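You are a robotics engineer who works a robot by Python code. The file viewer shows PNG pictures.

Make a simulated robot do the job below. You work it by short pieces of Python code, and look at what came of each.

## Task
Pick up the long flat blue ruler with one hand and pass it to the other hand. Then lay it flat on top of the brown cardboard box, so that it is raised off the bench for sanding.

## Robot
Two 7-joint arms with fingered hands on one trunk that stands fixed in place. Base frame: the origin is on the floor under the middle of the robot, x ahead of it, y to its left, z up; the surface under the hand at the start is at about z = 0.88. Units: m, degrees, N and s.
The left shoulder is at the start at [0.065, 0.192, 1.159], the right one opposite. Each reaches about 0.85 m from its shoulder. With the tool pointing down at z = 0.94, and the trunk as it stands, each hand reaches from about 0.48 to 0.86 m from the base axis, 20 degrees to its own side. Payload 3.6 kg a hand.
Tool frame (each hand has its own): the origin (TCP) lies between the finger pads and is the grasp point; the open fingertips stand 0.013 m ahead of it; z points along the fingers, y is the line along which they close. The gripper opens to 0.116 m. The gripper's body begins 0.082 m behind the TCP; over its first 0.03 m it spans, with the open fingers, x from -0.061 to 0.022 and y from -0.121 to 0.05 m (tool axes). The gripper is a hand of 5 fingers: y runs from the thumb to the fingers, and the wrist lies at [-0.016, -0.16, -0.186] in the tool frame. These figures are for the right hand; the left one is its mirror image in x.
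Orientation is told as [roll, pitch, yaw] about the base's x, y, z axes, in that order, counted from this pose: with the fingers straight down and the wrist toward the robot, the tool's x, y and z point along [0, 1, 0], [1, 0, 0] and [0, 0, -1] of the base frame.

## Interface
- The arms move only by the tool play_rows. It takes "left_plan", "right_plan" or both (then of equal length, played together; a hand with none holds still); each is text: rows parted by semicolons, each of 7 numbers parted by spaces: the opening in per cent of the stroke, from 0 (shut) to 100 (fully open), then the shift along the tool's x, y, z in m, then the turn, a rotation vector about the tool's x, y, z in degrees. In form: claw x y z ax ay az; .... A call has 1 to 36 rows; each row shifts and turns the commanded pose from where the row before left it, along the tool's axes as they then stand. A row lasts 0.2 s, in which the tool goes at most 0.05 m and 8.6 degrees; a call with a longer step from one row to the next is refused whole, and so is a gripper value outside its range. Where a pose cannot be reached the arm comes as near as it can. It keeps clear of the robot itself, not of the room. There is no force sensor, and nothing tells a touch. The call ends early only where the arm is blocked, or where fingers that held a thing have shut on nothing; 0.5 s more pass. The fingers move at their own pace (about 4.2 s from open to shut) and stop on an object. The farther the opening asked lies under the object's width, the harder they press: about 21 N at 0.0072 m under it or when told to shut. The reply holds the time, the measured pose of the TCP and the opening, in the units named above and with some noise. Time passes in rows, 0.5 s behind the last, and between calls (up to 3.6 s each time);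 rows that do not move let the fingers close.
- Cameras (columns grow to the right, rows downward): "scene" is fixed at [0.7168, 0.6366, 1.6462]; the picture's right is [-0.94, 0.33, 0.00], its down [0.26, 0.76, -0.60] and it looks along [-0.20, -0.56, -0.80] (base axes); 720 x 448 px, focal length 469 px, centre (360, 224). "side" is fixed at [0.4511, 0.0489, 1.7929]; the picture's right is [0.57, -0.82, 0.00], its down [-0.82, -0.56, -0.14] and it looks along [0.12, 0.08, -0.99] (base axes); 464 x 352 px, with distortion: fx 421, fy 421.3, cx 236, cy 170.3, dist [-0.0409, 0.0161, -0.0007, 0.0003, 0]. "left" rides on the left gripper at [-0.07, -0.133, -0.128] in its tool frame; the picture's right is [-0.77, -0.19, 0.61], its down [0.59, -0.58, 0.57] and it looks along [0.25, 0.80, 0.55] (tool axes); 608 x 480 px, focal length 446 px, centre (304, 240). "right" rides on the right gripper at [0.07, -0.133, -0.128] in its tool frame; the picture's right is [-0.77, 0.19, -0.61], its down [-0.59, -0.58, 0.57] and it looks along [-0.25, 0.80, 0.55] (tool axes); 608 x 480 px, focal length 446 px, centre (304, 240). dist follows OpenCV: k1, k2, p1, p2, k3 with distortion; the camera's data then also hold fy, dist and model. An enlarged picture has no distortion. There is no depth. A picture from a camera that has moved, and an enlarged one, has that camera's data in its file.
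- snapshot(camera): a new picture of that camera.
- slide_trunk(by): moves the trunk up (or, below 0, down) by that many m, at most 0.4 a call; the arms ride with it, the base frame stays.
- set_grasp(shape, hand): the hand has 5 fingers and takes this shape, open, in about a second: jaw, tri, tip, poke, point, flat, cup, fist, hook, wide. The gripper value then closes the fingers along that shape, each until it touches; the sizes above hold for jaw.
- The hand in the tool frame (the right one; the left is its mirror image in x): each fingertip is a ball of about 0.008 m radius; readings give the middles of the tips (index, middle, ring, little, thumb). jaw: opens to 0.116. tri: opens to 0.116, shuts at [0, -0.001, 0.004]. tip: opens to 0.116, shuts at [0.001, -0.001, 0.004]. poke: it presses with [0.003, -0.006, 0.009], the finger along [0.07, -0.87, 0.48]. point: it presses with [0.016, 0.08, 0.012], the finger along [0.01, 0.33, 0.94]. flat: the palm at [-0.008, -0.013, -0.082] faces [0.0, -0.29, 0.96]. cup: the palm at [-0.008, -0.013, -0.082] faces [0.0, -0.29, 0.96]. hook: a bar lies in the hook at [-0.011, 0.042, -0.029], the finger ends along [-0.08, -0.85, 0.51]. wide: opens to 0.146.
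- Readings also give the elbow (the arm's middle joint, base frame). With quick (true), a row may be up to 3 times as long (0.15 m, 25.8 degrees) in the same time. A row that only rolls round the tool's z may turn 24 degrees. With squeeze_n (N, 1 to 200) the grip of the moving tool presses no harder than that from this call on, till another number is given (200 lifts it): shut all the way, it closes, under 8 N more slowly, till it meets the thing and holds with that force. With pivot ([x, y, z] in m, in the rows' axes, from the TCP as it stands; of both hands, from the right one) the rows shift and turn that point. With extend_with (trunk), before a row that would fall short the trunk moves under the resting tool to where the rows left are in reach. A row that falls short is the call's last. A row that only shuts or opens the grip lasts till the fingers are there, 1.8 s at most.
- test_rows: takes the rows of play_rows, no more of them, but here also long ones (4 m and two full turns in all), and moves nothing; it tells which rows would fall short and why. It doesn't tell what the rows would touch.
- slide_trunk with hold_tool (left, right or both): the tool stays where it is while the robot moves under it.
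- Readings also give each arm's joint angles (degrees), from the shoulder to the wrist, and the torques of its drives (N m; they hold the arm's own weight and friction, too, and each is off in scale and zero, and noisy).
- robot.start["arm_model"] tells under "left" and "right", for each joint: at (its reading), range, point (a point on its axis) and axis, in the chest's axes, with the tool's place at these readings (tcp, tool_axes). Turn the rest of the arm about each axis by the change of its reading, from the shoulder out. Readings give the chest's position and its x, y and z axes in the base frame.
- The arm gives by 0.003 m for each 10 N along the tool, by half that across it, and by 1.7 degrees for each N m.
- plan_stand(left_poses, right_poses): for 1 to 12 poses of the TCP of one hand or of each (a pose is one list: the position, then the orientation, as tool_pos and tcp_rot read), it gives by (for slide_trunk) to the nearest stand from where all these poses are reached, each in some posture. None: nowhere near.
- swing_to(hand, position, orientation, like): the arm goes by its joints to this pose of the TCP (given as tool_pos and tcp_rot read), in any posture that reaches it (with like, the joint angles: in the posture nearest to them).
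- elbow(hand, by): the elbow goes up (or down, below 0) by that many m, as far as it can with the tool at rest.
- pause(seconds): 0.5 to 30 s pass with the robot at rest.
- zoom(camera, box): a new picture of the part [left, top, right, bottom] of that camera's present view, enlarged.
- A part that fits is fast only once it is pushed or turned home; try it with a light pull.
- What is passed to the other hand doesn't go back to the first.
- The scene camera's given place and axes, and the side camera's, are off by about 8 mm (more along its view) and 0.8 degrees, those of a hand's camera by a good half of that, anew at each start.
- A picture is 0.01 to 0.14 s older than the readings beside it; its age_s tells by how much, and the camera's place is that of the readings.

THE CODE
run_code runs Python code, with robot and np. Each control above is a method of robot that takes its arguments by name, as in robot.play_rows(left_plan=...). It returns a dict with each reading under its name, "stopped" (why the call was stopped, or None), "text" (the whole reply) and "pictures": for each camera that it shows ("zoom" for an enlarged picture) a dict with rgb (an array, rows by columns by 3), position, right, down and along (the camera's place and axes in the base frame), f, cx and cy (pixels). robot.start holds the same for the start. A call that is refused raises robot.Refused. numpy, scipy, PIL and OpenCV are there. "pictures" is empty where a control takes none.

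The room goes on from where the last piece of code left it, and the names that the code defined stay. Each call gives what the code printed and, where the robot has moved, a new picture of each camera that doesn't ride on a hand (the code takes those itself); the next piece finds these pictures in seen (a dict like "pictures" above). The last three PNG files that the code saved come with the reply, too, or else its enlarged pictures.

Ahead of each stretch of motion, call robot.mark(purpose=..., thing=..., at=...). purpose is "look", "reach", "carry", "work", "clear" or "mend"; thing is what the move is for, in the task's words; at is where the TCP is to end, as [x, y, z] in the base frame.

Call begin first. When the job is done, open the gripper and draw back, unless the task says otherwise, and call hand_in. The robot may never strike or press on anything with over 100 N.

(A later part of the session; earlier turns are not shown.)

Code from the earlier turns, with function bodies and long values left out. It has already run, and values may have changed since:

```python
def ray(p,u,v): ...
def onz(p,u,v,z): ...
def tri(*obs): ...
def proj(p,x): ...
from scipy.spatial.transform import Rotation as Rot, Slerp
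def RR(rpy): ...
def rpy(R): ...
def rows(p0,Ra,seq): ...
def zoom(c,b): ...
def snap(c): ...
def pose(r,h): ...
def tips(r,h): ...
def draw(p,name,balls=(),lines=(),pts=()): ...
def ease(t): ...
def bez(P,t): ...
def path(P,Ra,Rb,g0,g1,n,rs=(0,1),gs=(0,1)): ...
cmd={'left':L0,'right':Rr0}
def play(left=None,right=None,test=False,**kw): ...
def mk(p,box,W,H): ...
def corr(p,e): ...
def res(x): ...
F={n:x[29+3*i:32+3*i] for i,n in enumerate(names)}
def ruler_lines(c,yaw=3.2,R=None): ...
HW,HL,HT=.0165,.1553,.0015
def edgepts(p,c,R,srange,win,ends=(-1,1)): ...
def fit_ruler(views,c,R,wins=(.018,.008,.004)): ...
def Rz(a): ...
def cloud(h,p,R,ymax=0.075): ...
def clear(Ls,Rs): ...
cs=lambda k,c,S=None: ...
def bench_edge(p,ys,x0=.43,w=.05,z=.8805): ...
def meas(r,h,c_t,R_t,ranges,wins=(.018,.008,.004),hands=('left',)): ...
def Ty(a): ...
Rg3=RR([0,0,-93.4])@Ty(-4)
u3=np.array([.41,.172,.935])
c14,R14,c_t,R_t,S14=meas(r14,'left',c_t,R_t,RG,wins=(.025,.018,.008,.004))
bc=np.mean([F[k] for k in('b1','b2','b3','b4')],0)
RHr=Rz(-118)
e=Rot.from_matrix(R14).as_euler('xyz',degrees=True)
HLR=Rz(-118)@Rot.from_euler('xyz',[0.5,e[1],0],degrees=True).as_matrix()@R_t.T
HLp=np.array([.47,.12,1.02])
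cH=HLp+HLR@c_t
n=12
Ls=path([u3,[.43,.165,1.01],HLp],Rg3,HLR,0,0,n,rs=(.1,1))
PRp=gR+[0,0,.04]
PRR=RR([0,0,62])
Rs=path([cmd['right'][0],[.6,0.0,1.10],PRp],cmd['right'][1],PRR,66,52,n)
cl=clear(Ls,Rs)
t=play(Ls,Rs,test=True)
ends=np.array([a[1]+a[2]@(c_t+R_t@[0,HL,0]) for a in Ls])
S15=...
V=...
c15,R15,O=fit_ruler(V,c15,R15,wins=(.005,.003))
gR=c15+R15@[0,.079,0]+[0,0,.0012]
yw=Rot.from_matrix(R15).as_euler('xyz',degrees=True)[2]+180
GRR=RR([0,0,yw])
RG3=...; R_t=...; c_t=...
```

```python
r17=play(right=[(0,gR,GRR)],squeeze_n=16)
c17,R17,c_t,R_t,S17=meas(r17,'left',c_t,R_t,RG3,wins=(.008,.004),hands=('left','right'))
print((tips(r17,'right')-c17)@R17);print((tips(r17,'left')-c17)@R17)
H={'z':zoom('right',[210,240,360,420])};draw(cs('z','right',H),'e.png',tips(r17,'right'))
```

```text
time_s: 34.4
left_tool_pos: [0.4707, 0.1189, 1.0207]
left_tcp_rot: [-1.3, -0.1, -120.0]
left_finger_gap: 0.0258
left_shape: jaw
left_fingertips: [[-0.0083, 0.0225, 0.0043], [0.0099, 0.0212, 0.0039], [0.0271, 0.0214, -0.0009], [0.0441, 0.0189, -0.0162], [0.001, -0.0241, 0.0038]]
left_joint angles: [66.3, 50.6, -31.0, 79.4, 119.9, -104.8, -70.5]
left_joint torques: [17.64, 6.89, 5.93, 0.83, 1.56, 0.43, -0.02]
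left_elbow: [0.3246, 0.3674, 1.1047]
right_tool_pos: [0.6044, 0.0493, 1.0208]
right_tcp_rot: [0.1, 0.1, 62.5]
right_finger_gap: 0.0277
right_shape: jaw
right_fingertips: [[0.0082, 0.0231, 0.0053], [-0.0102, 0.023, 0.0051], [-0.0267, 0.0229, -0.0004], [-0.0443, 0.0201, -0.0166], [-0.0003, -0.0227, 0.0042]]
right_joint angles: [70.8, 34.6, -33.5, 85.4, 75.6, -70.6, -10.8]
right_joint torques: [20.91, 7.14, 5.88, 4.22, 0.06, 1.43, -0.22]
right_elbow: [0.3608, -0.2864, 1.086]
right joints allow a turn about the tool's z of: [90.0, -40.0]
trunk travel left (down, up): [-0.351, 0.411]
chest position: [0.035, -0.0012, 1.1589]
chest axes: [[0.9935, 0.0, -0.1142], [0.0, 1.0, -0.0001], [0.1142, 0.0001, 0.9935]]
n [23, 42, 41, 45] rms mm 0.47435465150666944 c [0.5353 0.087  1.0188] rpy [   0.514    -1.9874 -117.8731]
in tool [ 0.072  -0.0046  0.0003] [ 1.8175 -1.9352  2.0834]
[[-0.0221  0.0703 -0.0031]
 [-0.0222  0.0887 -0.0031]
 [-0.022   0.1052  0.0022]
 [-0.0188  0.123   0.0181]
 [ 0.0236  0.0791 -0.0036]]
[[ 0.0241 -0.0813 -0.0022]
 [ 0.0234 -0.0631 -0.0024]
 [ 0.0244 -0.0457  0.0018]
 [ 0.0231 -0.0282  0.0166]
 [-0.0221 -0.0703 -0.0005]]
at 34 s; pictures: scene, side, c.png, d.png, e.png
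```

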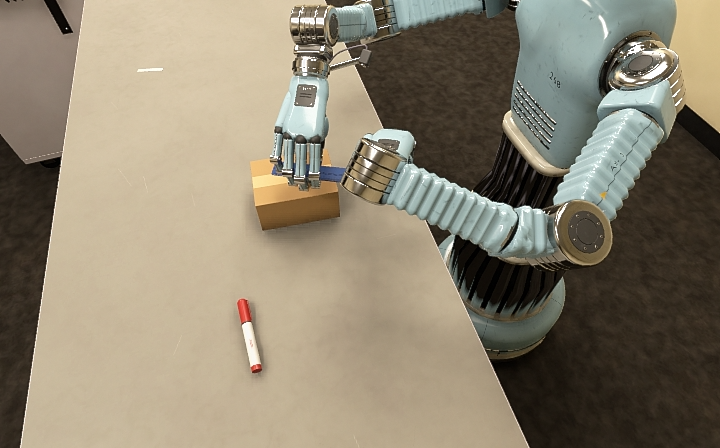

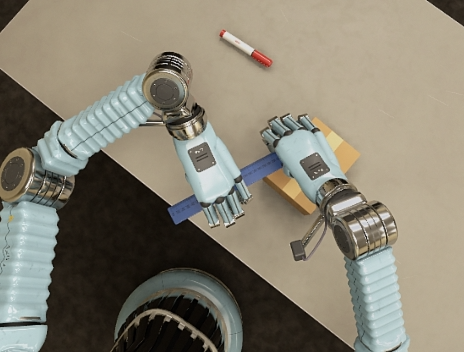

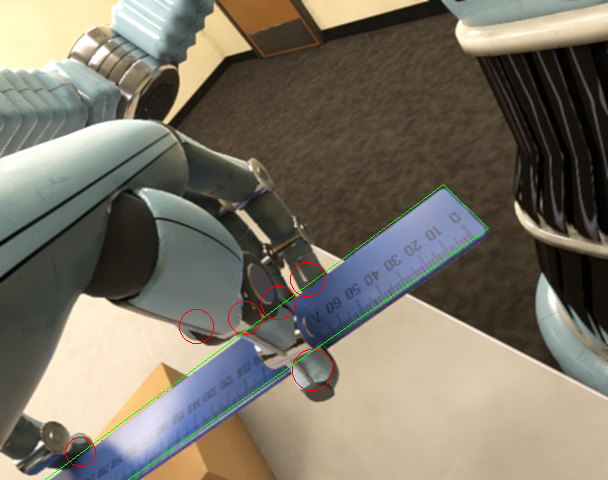

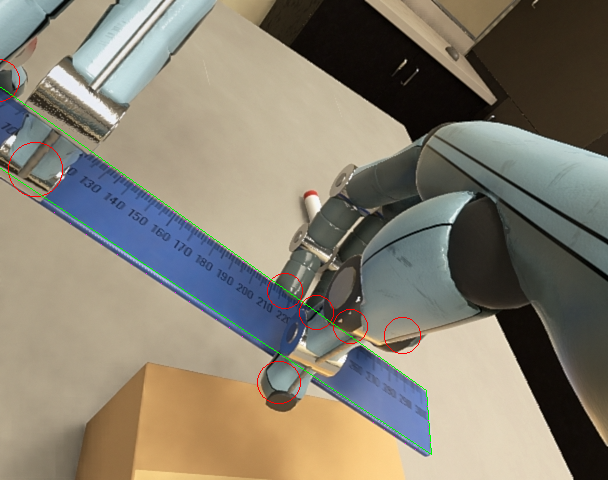

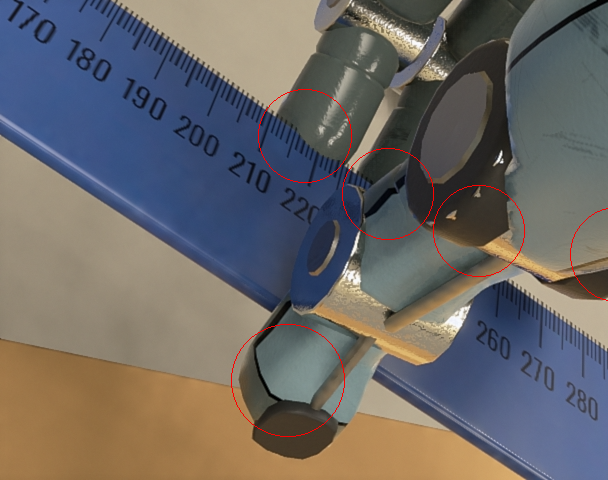

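```python
LP=np.array([.46,.34,1.08]);LR=RR([0,0,-75])
seq=[(58,HLp,HLR)]+path([HLp,HLp+[0,0,.06],HLp+[0,.02,.065],LP],HLR,LR,58,80,12,rs=(.25,1))
t=play(seq,test=True);print(t[:200]);print(np.array([a[1] for a in seq]))
if t.startswith('every'):
    robot.mark(purpose='clear',thing='long flat blue ruler',at=[float(v) for v in LP])
    r18=play(seq)
    p,R=pose(r17,'right');cr_t=R.T@(c17-p);Rr_t=R.T@R17
    RG4={'scene':([(-.15,.04)],(-1,1)),'side':([(-.15,.06)],(-1,)),'right':([(-.08,.05),(.125,.15)],(1,))}
    c18,R18,cr_t,Rr_t,S18=meas(r18,'right',cr_t,Rr_t,RG4,wins=(.02,.01,.004),hands=('right',))
```

```text
every row is in reach
left fingertips at the last pose, as now bent (base frame): [[0.457, 0.316, 1.075], [0.475, 0.321, 1.075], [0.492, 0.326, 1.081], [0.508, 0.333, 1.097], [0.455, 0.363, 1.076]]
[[0.47   0.12   1.02  ]
 [0.47   0.12   1.023 ]
 [0.47   0.1203 1.0313]
 [0.47   0.1218 1.043 ]
 [0.4698 0.1262 1.0554]
 [0.4695 0.1364 1.0663]
 [0.4687 0.155  1.0744]
 [0.4675 0.1837 1.0791]
 [0.4658 0.2213 1.0812]
 [0.4638 0.2632 1.0814]
 [0.4619 0.3022 1.0809]
 [0.4605 0.3299 1.0802]
 [0.46   0.34   1.08  ]]
time_s: 38.3
left_tool_pos: [0.4594, 0.3378, 1.0811]
left_tcp_rot: [0.0, -0.2, -75.4]
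left_finger_gap: 0.0944
left_shape: jaw
left_fingertips: [[-0.0088, 0.0539, 0.0045], [0.0089, 0.0537, 0.0042], [0.0278, 0.055, 0.0009], [0.0439, 0.058, -0.017], [0.0004, -0.0555, 0.0042]]
left_joint angles: [39.4, 87.4, -11.2, 82.4, 132.2, -89.6, -62.8]
left_joint torques: [11.49, 12.85, 6.44, -0.91, 1.25, 0.57, 0.06]
left_elbow: [0.163, 0.4895, 1.1727]
right_tool_pos: [0.6048, 0.0499, 1.0203]
right_tcp_rot: [0.0, 0.2, 62.3]
right_finger_gap: 0.0267
right_shape: jaw
right_fingertips: [[0.0082, 0.0231, 0.0053], [-0.0102, 0.023, 0.0051], [-0.0267, 0.0229, -0.0004], [-0.0443, 0.0201, -0.0166], [-0.0003, -0.0227, 0.0042]]
right_joint angles: [70.8, 34.5, -33.5, 85.4, 75.5, -70.6, -10.5]
right_joint torques: [20.84, 6.72, 5.93, 4.28, 0.26, 1.19, -0.24]
right_elbow: [0.3625, -0.2854, 1.0839]
left joints allow a turn about the tool's z of: [30.0, -20.0]
trunk travel left (down, up): [-0.351, 0.411]
chest position: [0.0353, -0.0009, 1.1584]
chest axes: [[0.9934, -0.0001, -0.1147], [0.0001, 1.0, -0.0004], [0.1147, 0.0004, 0.9934]]
n [75, 77, 51] rms mm 0.41202800192954914 c [0.5366 0.0883 1.0168] rpy [   1.7439   -2.7029 -118.6386]
in tool [0.0783 0.0023 0.0035] [  1.7406  -2.5029 179.0616]
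at 38 s; pictures: scene, side, a.png, b.png, c.png
```

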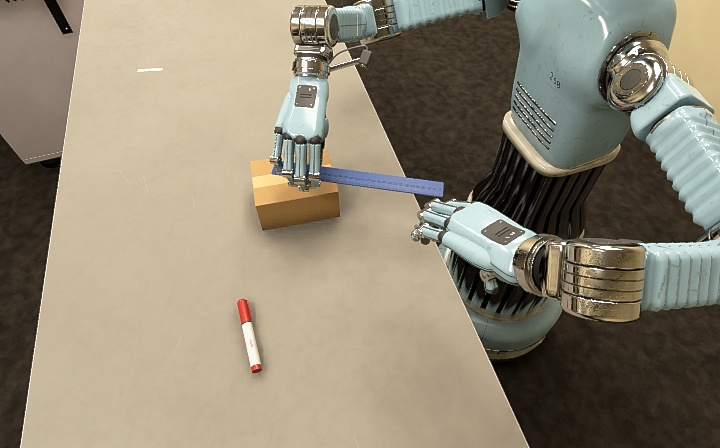

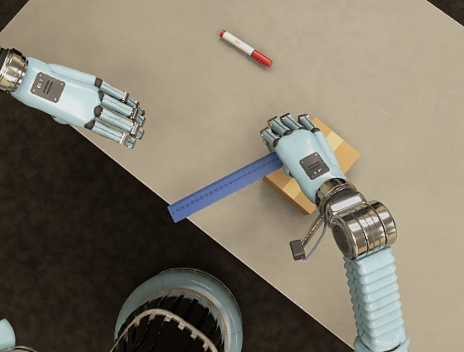

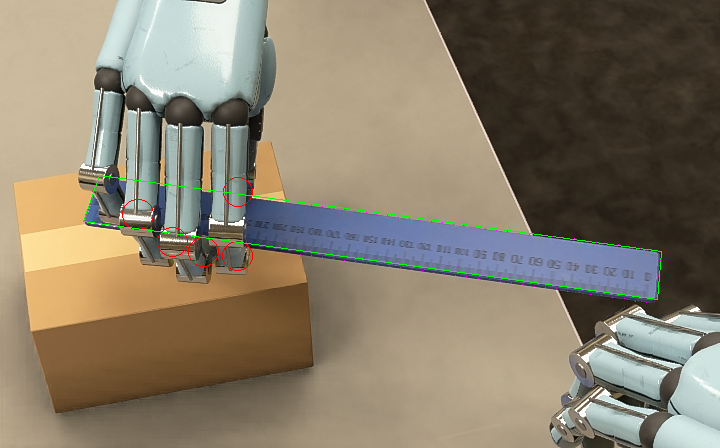

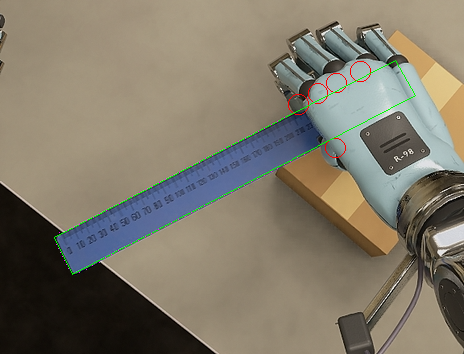

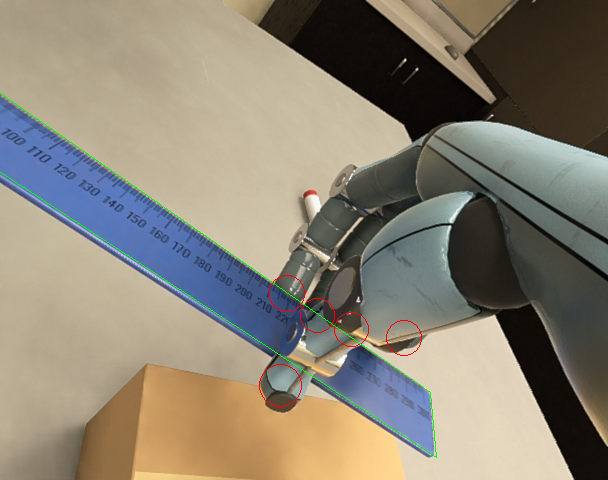

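```python
RF=Rz(-186.8);cF=bc+RF@[0,.006,0]+[0,0,.002]
FR=RF@Rot.from_euler('y',-1,degrees=True).as_matrix()@Rr_t.T;Fp=cF-FR@cr_t;print(Fp,rpy(FR))
ab=Fp+[0,0,.015]
seq=path([gR,[.615,-.02,1.025],Fp+[0,0,.05],ab],GRR,FR,0,0,16,rs=(0,.92))
t=play(right=seq+[(0,Fp,FR)],test=True);print(t[:100])
if t.startswith('every'):
    robot.mark(purpose='carry',thing='long flat blue ruler',at=[float(v) for v in Fp])
    r19=play(right=seq)
    RG4={'scene':([(-.15,.04)],(-1,)),'side':([(-.15,.04)],(-1,)),'right':([(-.08,.05),(.125,.15)],(1,))}
    c19,R19,cr_t,Rr_t,S19=meas(r19,'right',cr_t,Rr_t,RG4,wins=(.014,.008,.004),hands=('right',))
    BL=[[F[k] for k in('b1','b2','b3','b4','b1')]]
    for k,nm in zip(S19,'abc'): draw(cs(k,k,S19),nm+'.png',tips(r19,'right'),ruler_lines(c19,R=R19)+BL)
    print((tips(r19,'right')-bc)@Rz(-6.8))
```

```text
[ 0.6267 -0.0922  0.9635] [ 1.7161 -1.5301 -5.9377]
every row is in reach
right fingertips at the last pose, as now bent (base frame): [[0.651, -0.087, 
time_s: 41.9
left_tool_pos: [0.461, 0.3387, 1.0809]
left_tcp_rot: [0.1, 0.0, -75.4]
left_finger_gap: 0.0944
left_shape: jaw
left_fingertips: [[-0.0088, 0.0539, 0.0045], [0.0089, 0.0537, 0.0042], [0.0278, 0.055, 0.0009], [0.0439, 0.058, -0.017], [0.0004, -0.0555, 0.0042]]
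left_joint angles: [39.8, 87.4, -11.3, 82.3, 132.1, -89.9, -62.7]
left_joint torques: [10.88, 13.06, 6.66, -1.06, 1.33, 0.66, 0.01]
left_elbow: [0.161, 0.4909, 1.1703]
right_tool_pos: [0.6272, -0.0916, 0.9774]
right_tcp_rot: [1.7, -1.6, -5.9]
right_finger_gap: 0.0267
right_shape: jaw
right_fingertips: [[0.0082, 0.0231, 0.0053], [-0.0102, 0.023, 0.0051], [-0.0267, 0.0229, -0.0004], [-0.0443, 0.0201, -0.0166], [-0.0003, -0.0227, 0.0042]]
right_joint angles: [60.4, 40.3, -37.5, 108.6, 25.3, -92.6, 61.1]
right_joint torques: [18.1, 7.54, 5.4, 3.11, -1.53, 0.87, -0.31]
right_elbow: [0.3275, -0.328, 1.0448]
right joints allow a turn about the tool's z of: [30.0, -100.0]
trunk travel left (down, up): [-0.351, 0.411]
chest position: [0.0354, 0.0001, 1.1579]
chest axes: [[0.9934, 0.0, -0.1151], [0.0, 1.0, -0.0002], [0.1151, 0.0002, 0.9934]]
n [71, 71, 50] rms mm 0.4807939419528389 c [ 0.6359 -0.0136  0.9754] rpy [  0.024    1.1384 173.2294]
in tool [0.0784 0.0006 0.0043] [  1.7481  -0.4354 179.1162]
[[ 0.0223 -0.075   0.0126]
 [ 0.0225 -0.0934  0.0123]
 [ 0.0225 -0.1101  0.0173]
 [ 0.0196 -0.1282  0.0328]
 [-0.0233 -0.0843  0.0122]]
at 42 s; pictures: scene, side, a.png, b.png, c.png
```

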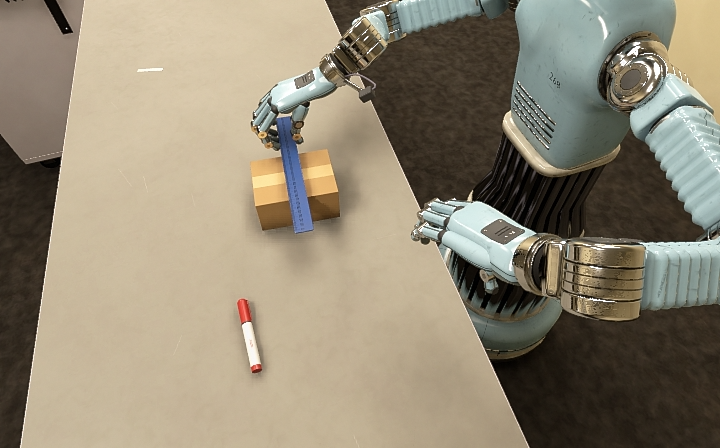

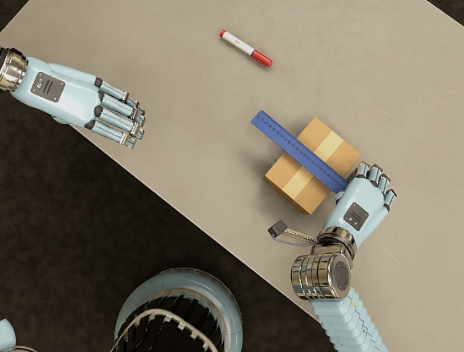

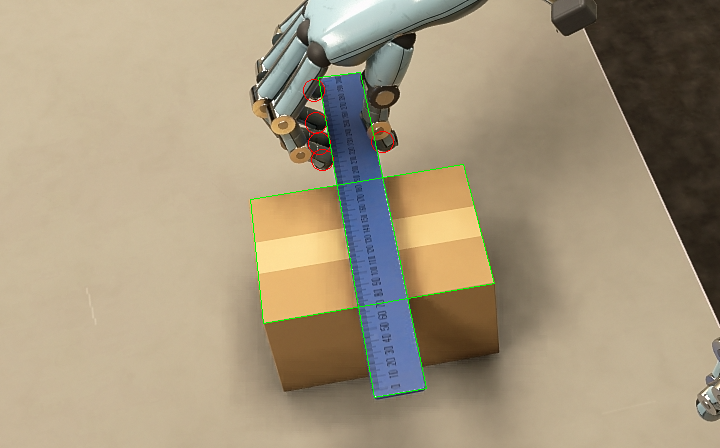

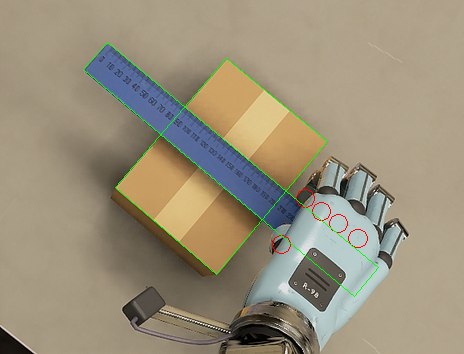

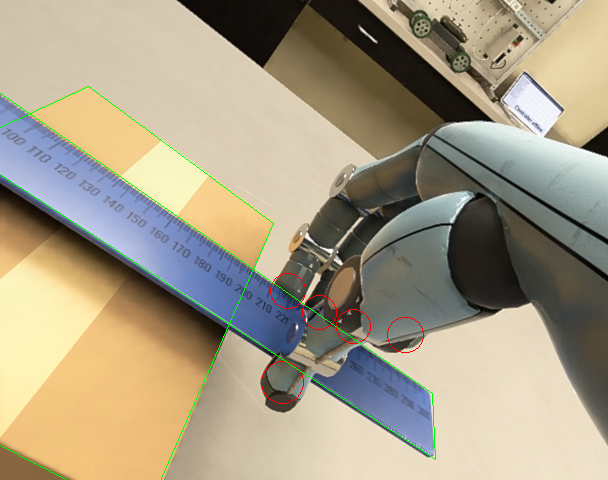

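```python
dn=ab-[0,0,.013]
r20=play(right=path([ab,dn],FR,FR,0,0,4))
c20,R20,c_t20,R_t20,S20=meas(r20,'right',cr_t,Rr_t,RG4,wins=(.008,.004),hands=('right',))
H={'z':zoom('right',[130,220,340,420]),'s':zoom('scene',[270,180,335,240]),'l':snap('left')}
u=proj(cs('l','left',H),bc);print(u);H['lz']=zoom('left',np.clip([u[0]-100,u[1]-70,u[0]+100,u[1]+90],0,[608,480,608,480]))
draw(H['z'],'d.png');draw(H['s'],'e.png');draw(H['lz'],'f.png')
```

```text
time_s: 43.2
left_tool_pos: [0.461, 0.3387, 1.0808]
left_tcp_rot: [0.1, 0.0, -75.4]
left_finger_gap: 0.0944
left_shape: jaw
left_fingertips: [[-0.0088, 0.0539, 0.0045], [0.0089, 0.0537, 0.0042], [0.0278, 0.055, 0.0009], [0.0439, 0.058, -0.017], [0.0004, -0.0555, 0.0042]]
left_joint angles: [39.8, 87.4, -11.3, 82.3, 132.1, -89.9, -62.7]
left_joint torques: [11.12, 13.45, 6.76, -1.08, 1.32, 0.66, 0.01]
left_elbow: [0.161, 0.4909, 1.1703]
right_tool_pos: [0.6274, -0.0915, 0.9654]
right_tcp_rot: [1.7, -1.6, -5.9]
right_finger_gap: 0.0267
right_shape: jaw
right_fingertips: [[0.0082, 0.0231, 0.0053], [-0.0102, 0.023, 0.0051], [-0.0267, 0.0229, -0.0004], [-0.0443, 0.0201, -0.0166], [-0.0003, -0.0227, 0.0042]]
right_joint angles: [59.0, 40.1, -38.1, 108.4, 24.1, -91.3, 61.4]
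right_joint torques: [18.17, 6.57, 5.2, 3.66, -1.71, 0.72, -0.38]
right_elbow: [0.3262, -0.3325, 1.0386]
right joints allow a turn about the tool's z of: [30.0, -100.0]
trunk travel left (down, up): [-0.351, 0.411]
chest position: [0.0354, 0.0002, 1.1579]
chest axes: [[0.9934, 0.0, -0.1151], [0.0, 1.0, -0.0002], [0.1151, 0.0002, 0.9934]]
n [71, 71, 51] rms mm 0.4043320823655002 c [ 0.636  -0.0142  0.9625] rpy [ -0.0655  -0.2967 173.2734]
in tool [0.0777 0.0005 0.0052] [  1.6583  -1.8712 179.117 ]
[253.3526 187.0779]
at 43 s; pictures: scene, side, d.png, e.png, f.png
```

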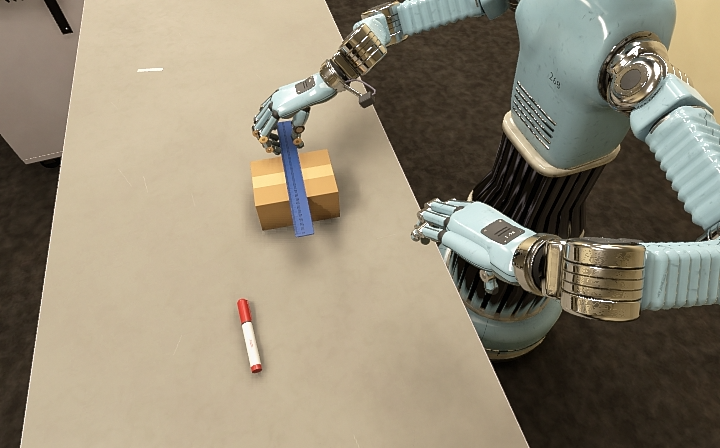

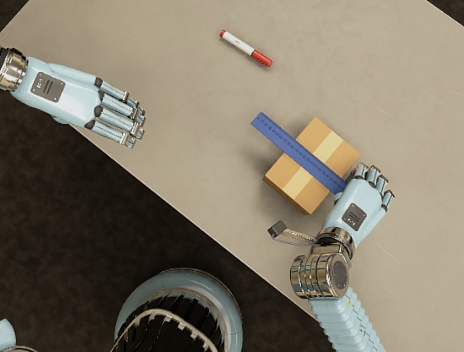

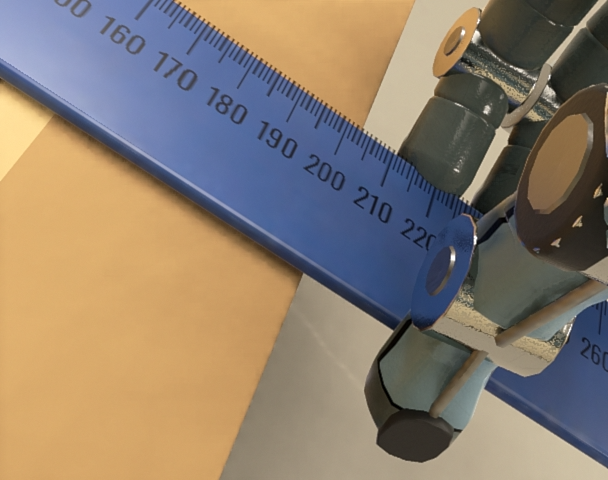

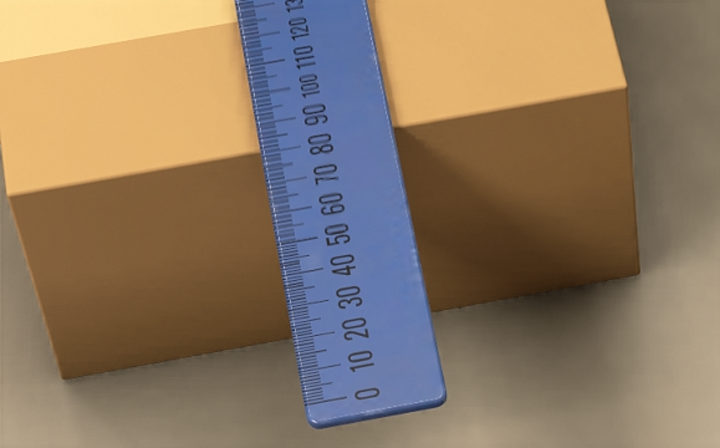

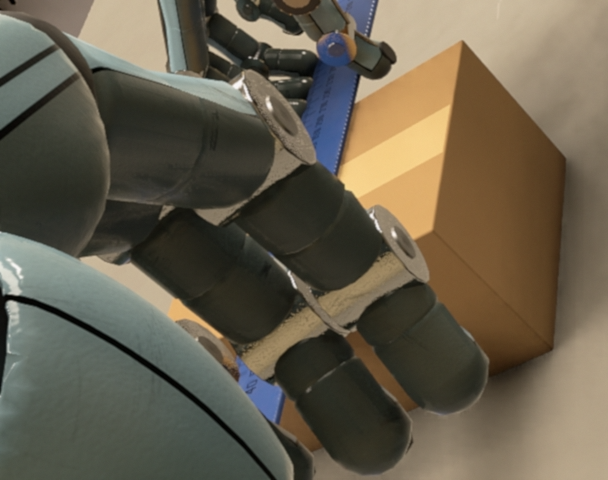

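```python
RP=np.array([.56,-.2,1.10])
seq=[(62,dn,FR)]+path([dn,dn+[0,0,.07],dn+[-.01,-.02,.11],RP],FR,RR([0,0,-3]),62,100,10,rs=(.3,1))
t=play(right=seq,test=True);print(t[:60])
if t.startswith('every'):
    robot.mark(purpose='clear',thing='long flat blue ruler',at=[float(v) for v in RP])
    r21=play(right=seq)
    p,R=pose(r21,'right')
    c21,R21,_,_,S21=meas(r21,'right',R.T@(c20-p),R.T@R20,{'scene':([(-.15,.15)],(-1,1)),'side':([(-.15,.15)],(-1,1))},wins=(.01,.004),hands=('right',))
    for k,nm in zip(S21,'ab'): draw(cs(k,k,S21),nm+'.png',(),BL)
    print('from box centre',(c21-bc)@Rz(-6.8))
    M=zoom('scene',[280,240,440,430]);draw(M,'c.png')
```

```text
every row is in reach
right fingertips at the last pose, as 
time_s: 46.7
left_tool_pos: [0.461, 0.3388, 1.0806]
left_tcp_rot: [0.0, -0.1, -75.4]
left_finger_gap: 0.0944
left_shape: jaw
left_fingertips: [[-0.0088, 0.0539, 0.0045], [0.0089, 0.0537, 0.0042], [0.0278, 0.055, 0.0009], [0.0439, 0.058, -0.017], [0.0004, -0.0555, 0.0042]]
left_joint angles: [39.7, 87.4, -11.3, 82.2, 132.1, -89.9, -62.8]
left_joint torques: [11.62, 13.89, 6.72, -1.0, 1.33, 0.63, 0.01]
left_elbow: [0.1622, 0.4895, 1.1745]
right_tool_pos: [0.5606, -0.1992, 1.0992]
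right_tcp_rot: [0.2, -0.2, -3.0]
right_finger_gap: 0.1156
right_shape: jaw
right_fingertips: [[0.0092, 0.065, 0.0055], [-0.009, 0.0657, 0.0043], [-0.0283, 0.0659, -0.0009], [-0.0443, 0.0664, -0.0202], [0.0003, -0.0657, 0.0038]]
right_joint angles: [61.6, 61.4, -19.4, 120.6, 51.9, -100.1, 52.9]
right_joint torques: [15.99, 10.43, 5.14, 0.33, -1.3, 0.73, -0.37]
right_elbow: [0.2839, -0.4169, 1.118]
right joints allow a turn about the tool's z of: [110.0, -110.0]
trunk travel left (down, up): [-0.351, 0.411]
chest position: [0.0351, -0.0001, 1.1601]
chest axes: [[0.9934, -0.0001, -0.1146], [0.0001, 1.0, -0.0003], [0.1146, 0.0003, 0.9934]]
n [114, 114] rms mm 0.4307928657033708 c [ 0.6355 -0.0138  0.9621] rpy [ -0.2116   2.9182 173.6398]
in tool [0.1886 0.0646 0.138 ] [  0.       2.7302 176.6499]
from box centre [-0.0017 -0.0055  0.0017]
at 47 s; pictures: scene, side, a.png, b.png, c.png
```

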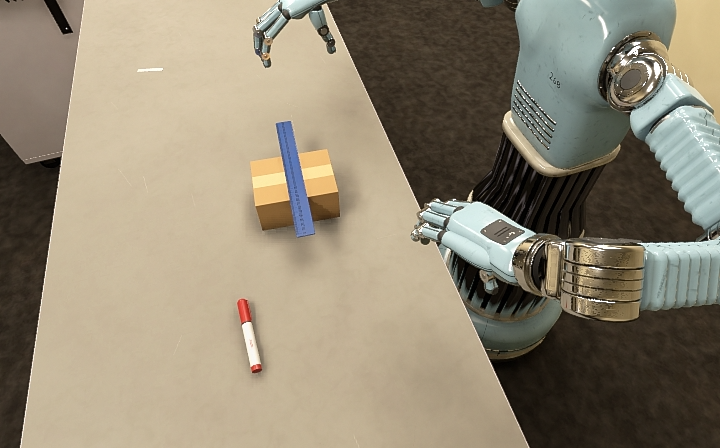

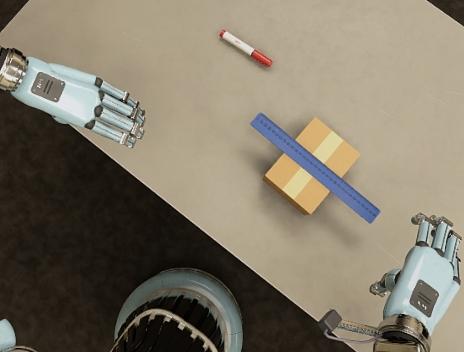

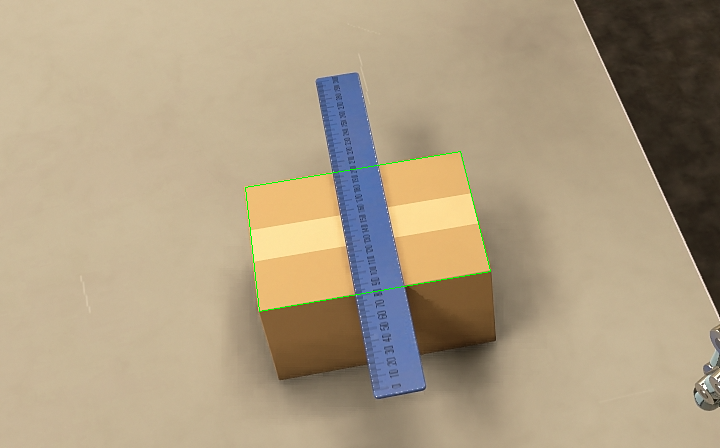

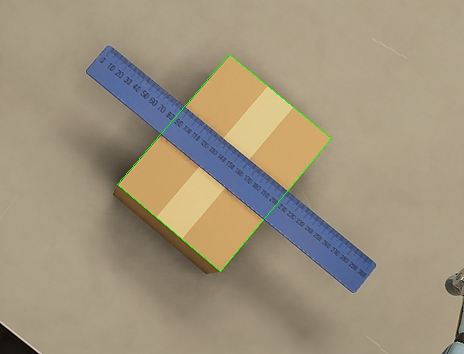

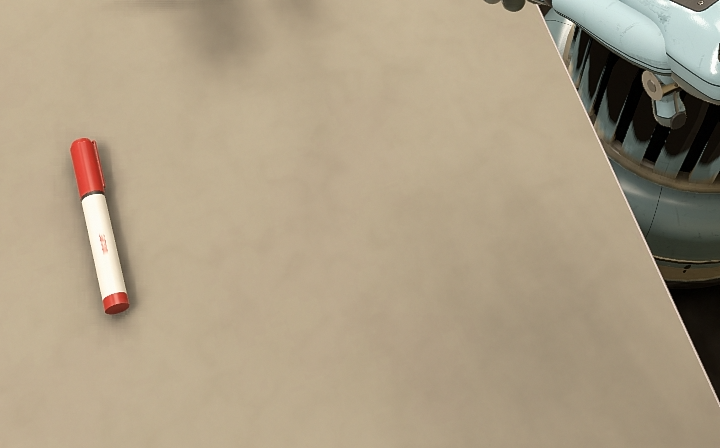

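Request:
hand_in()

```text
Handed in.
```

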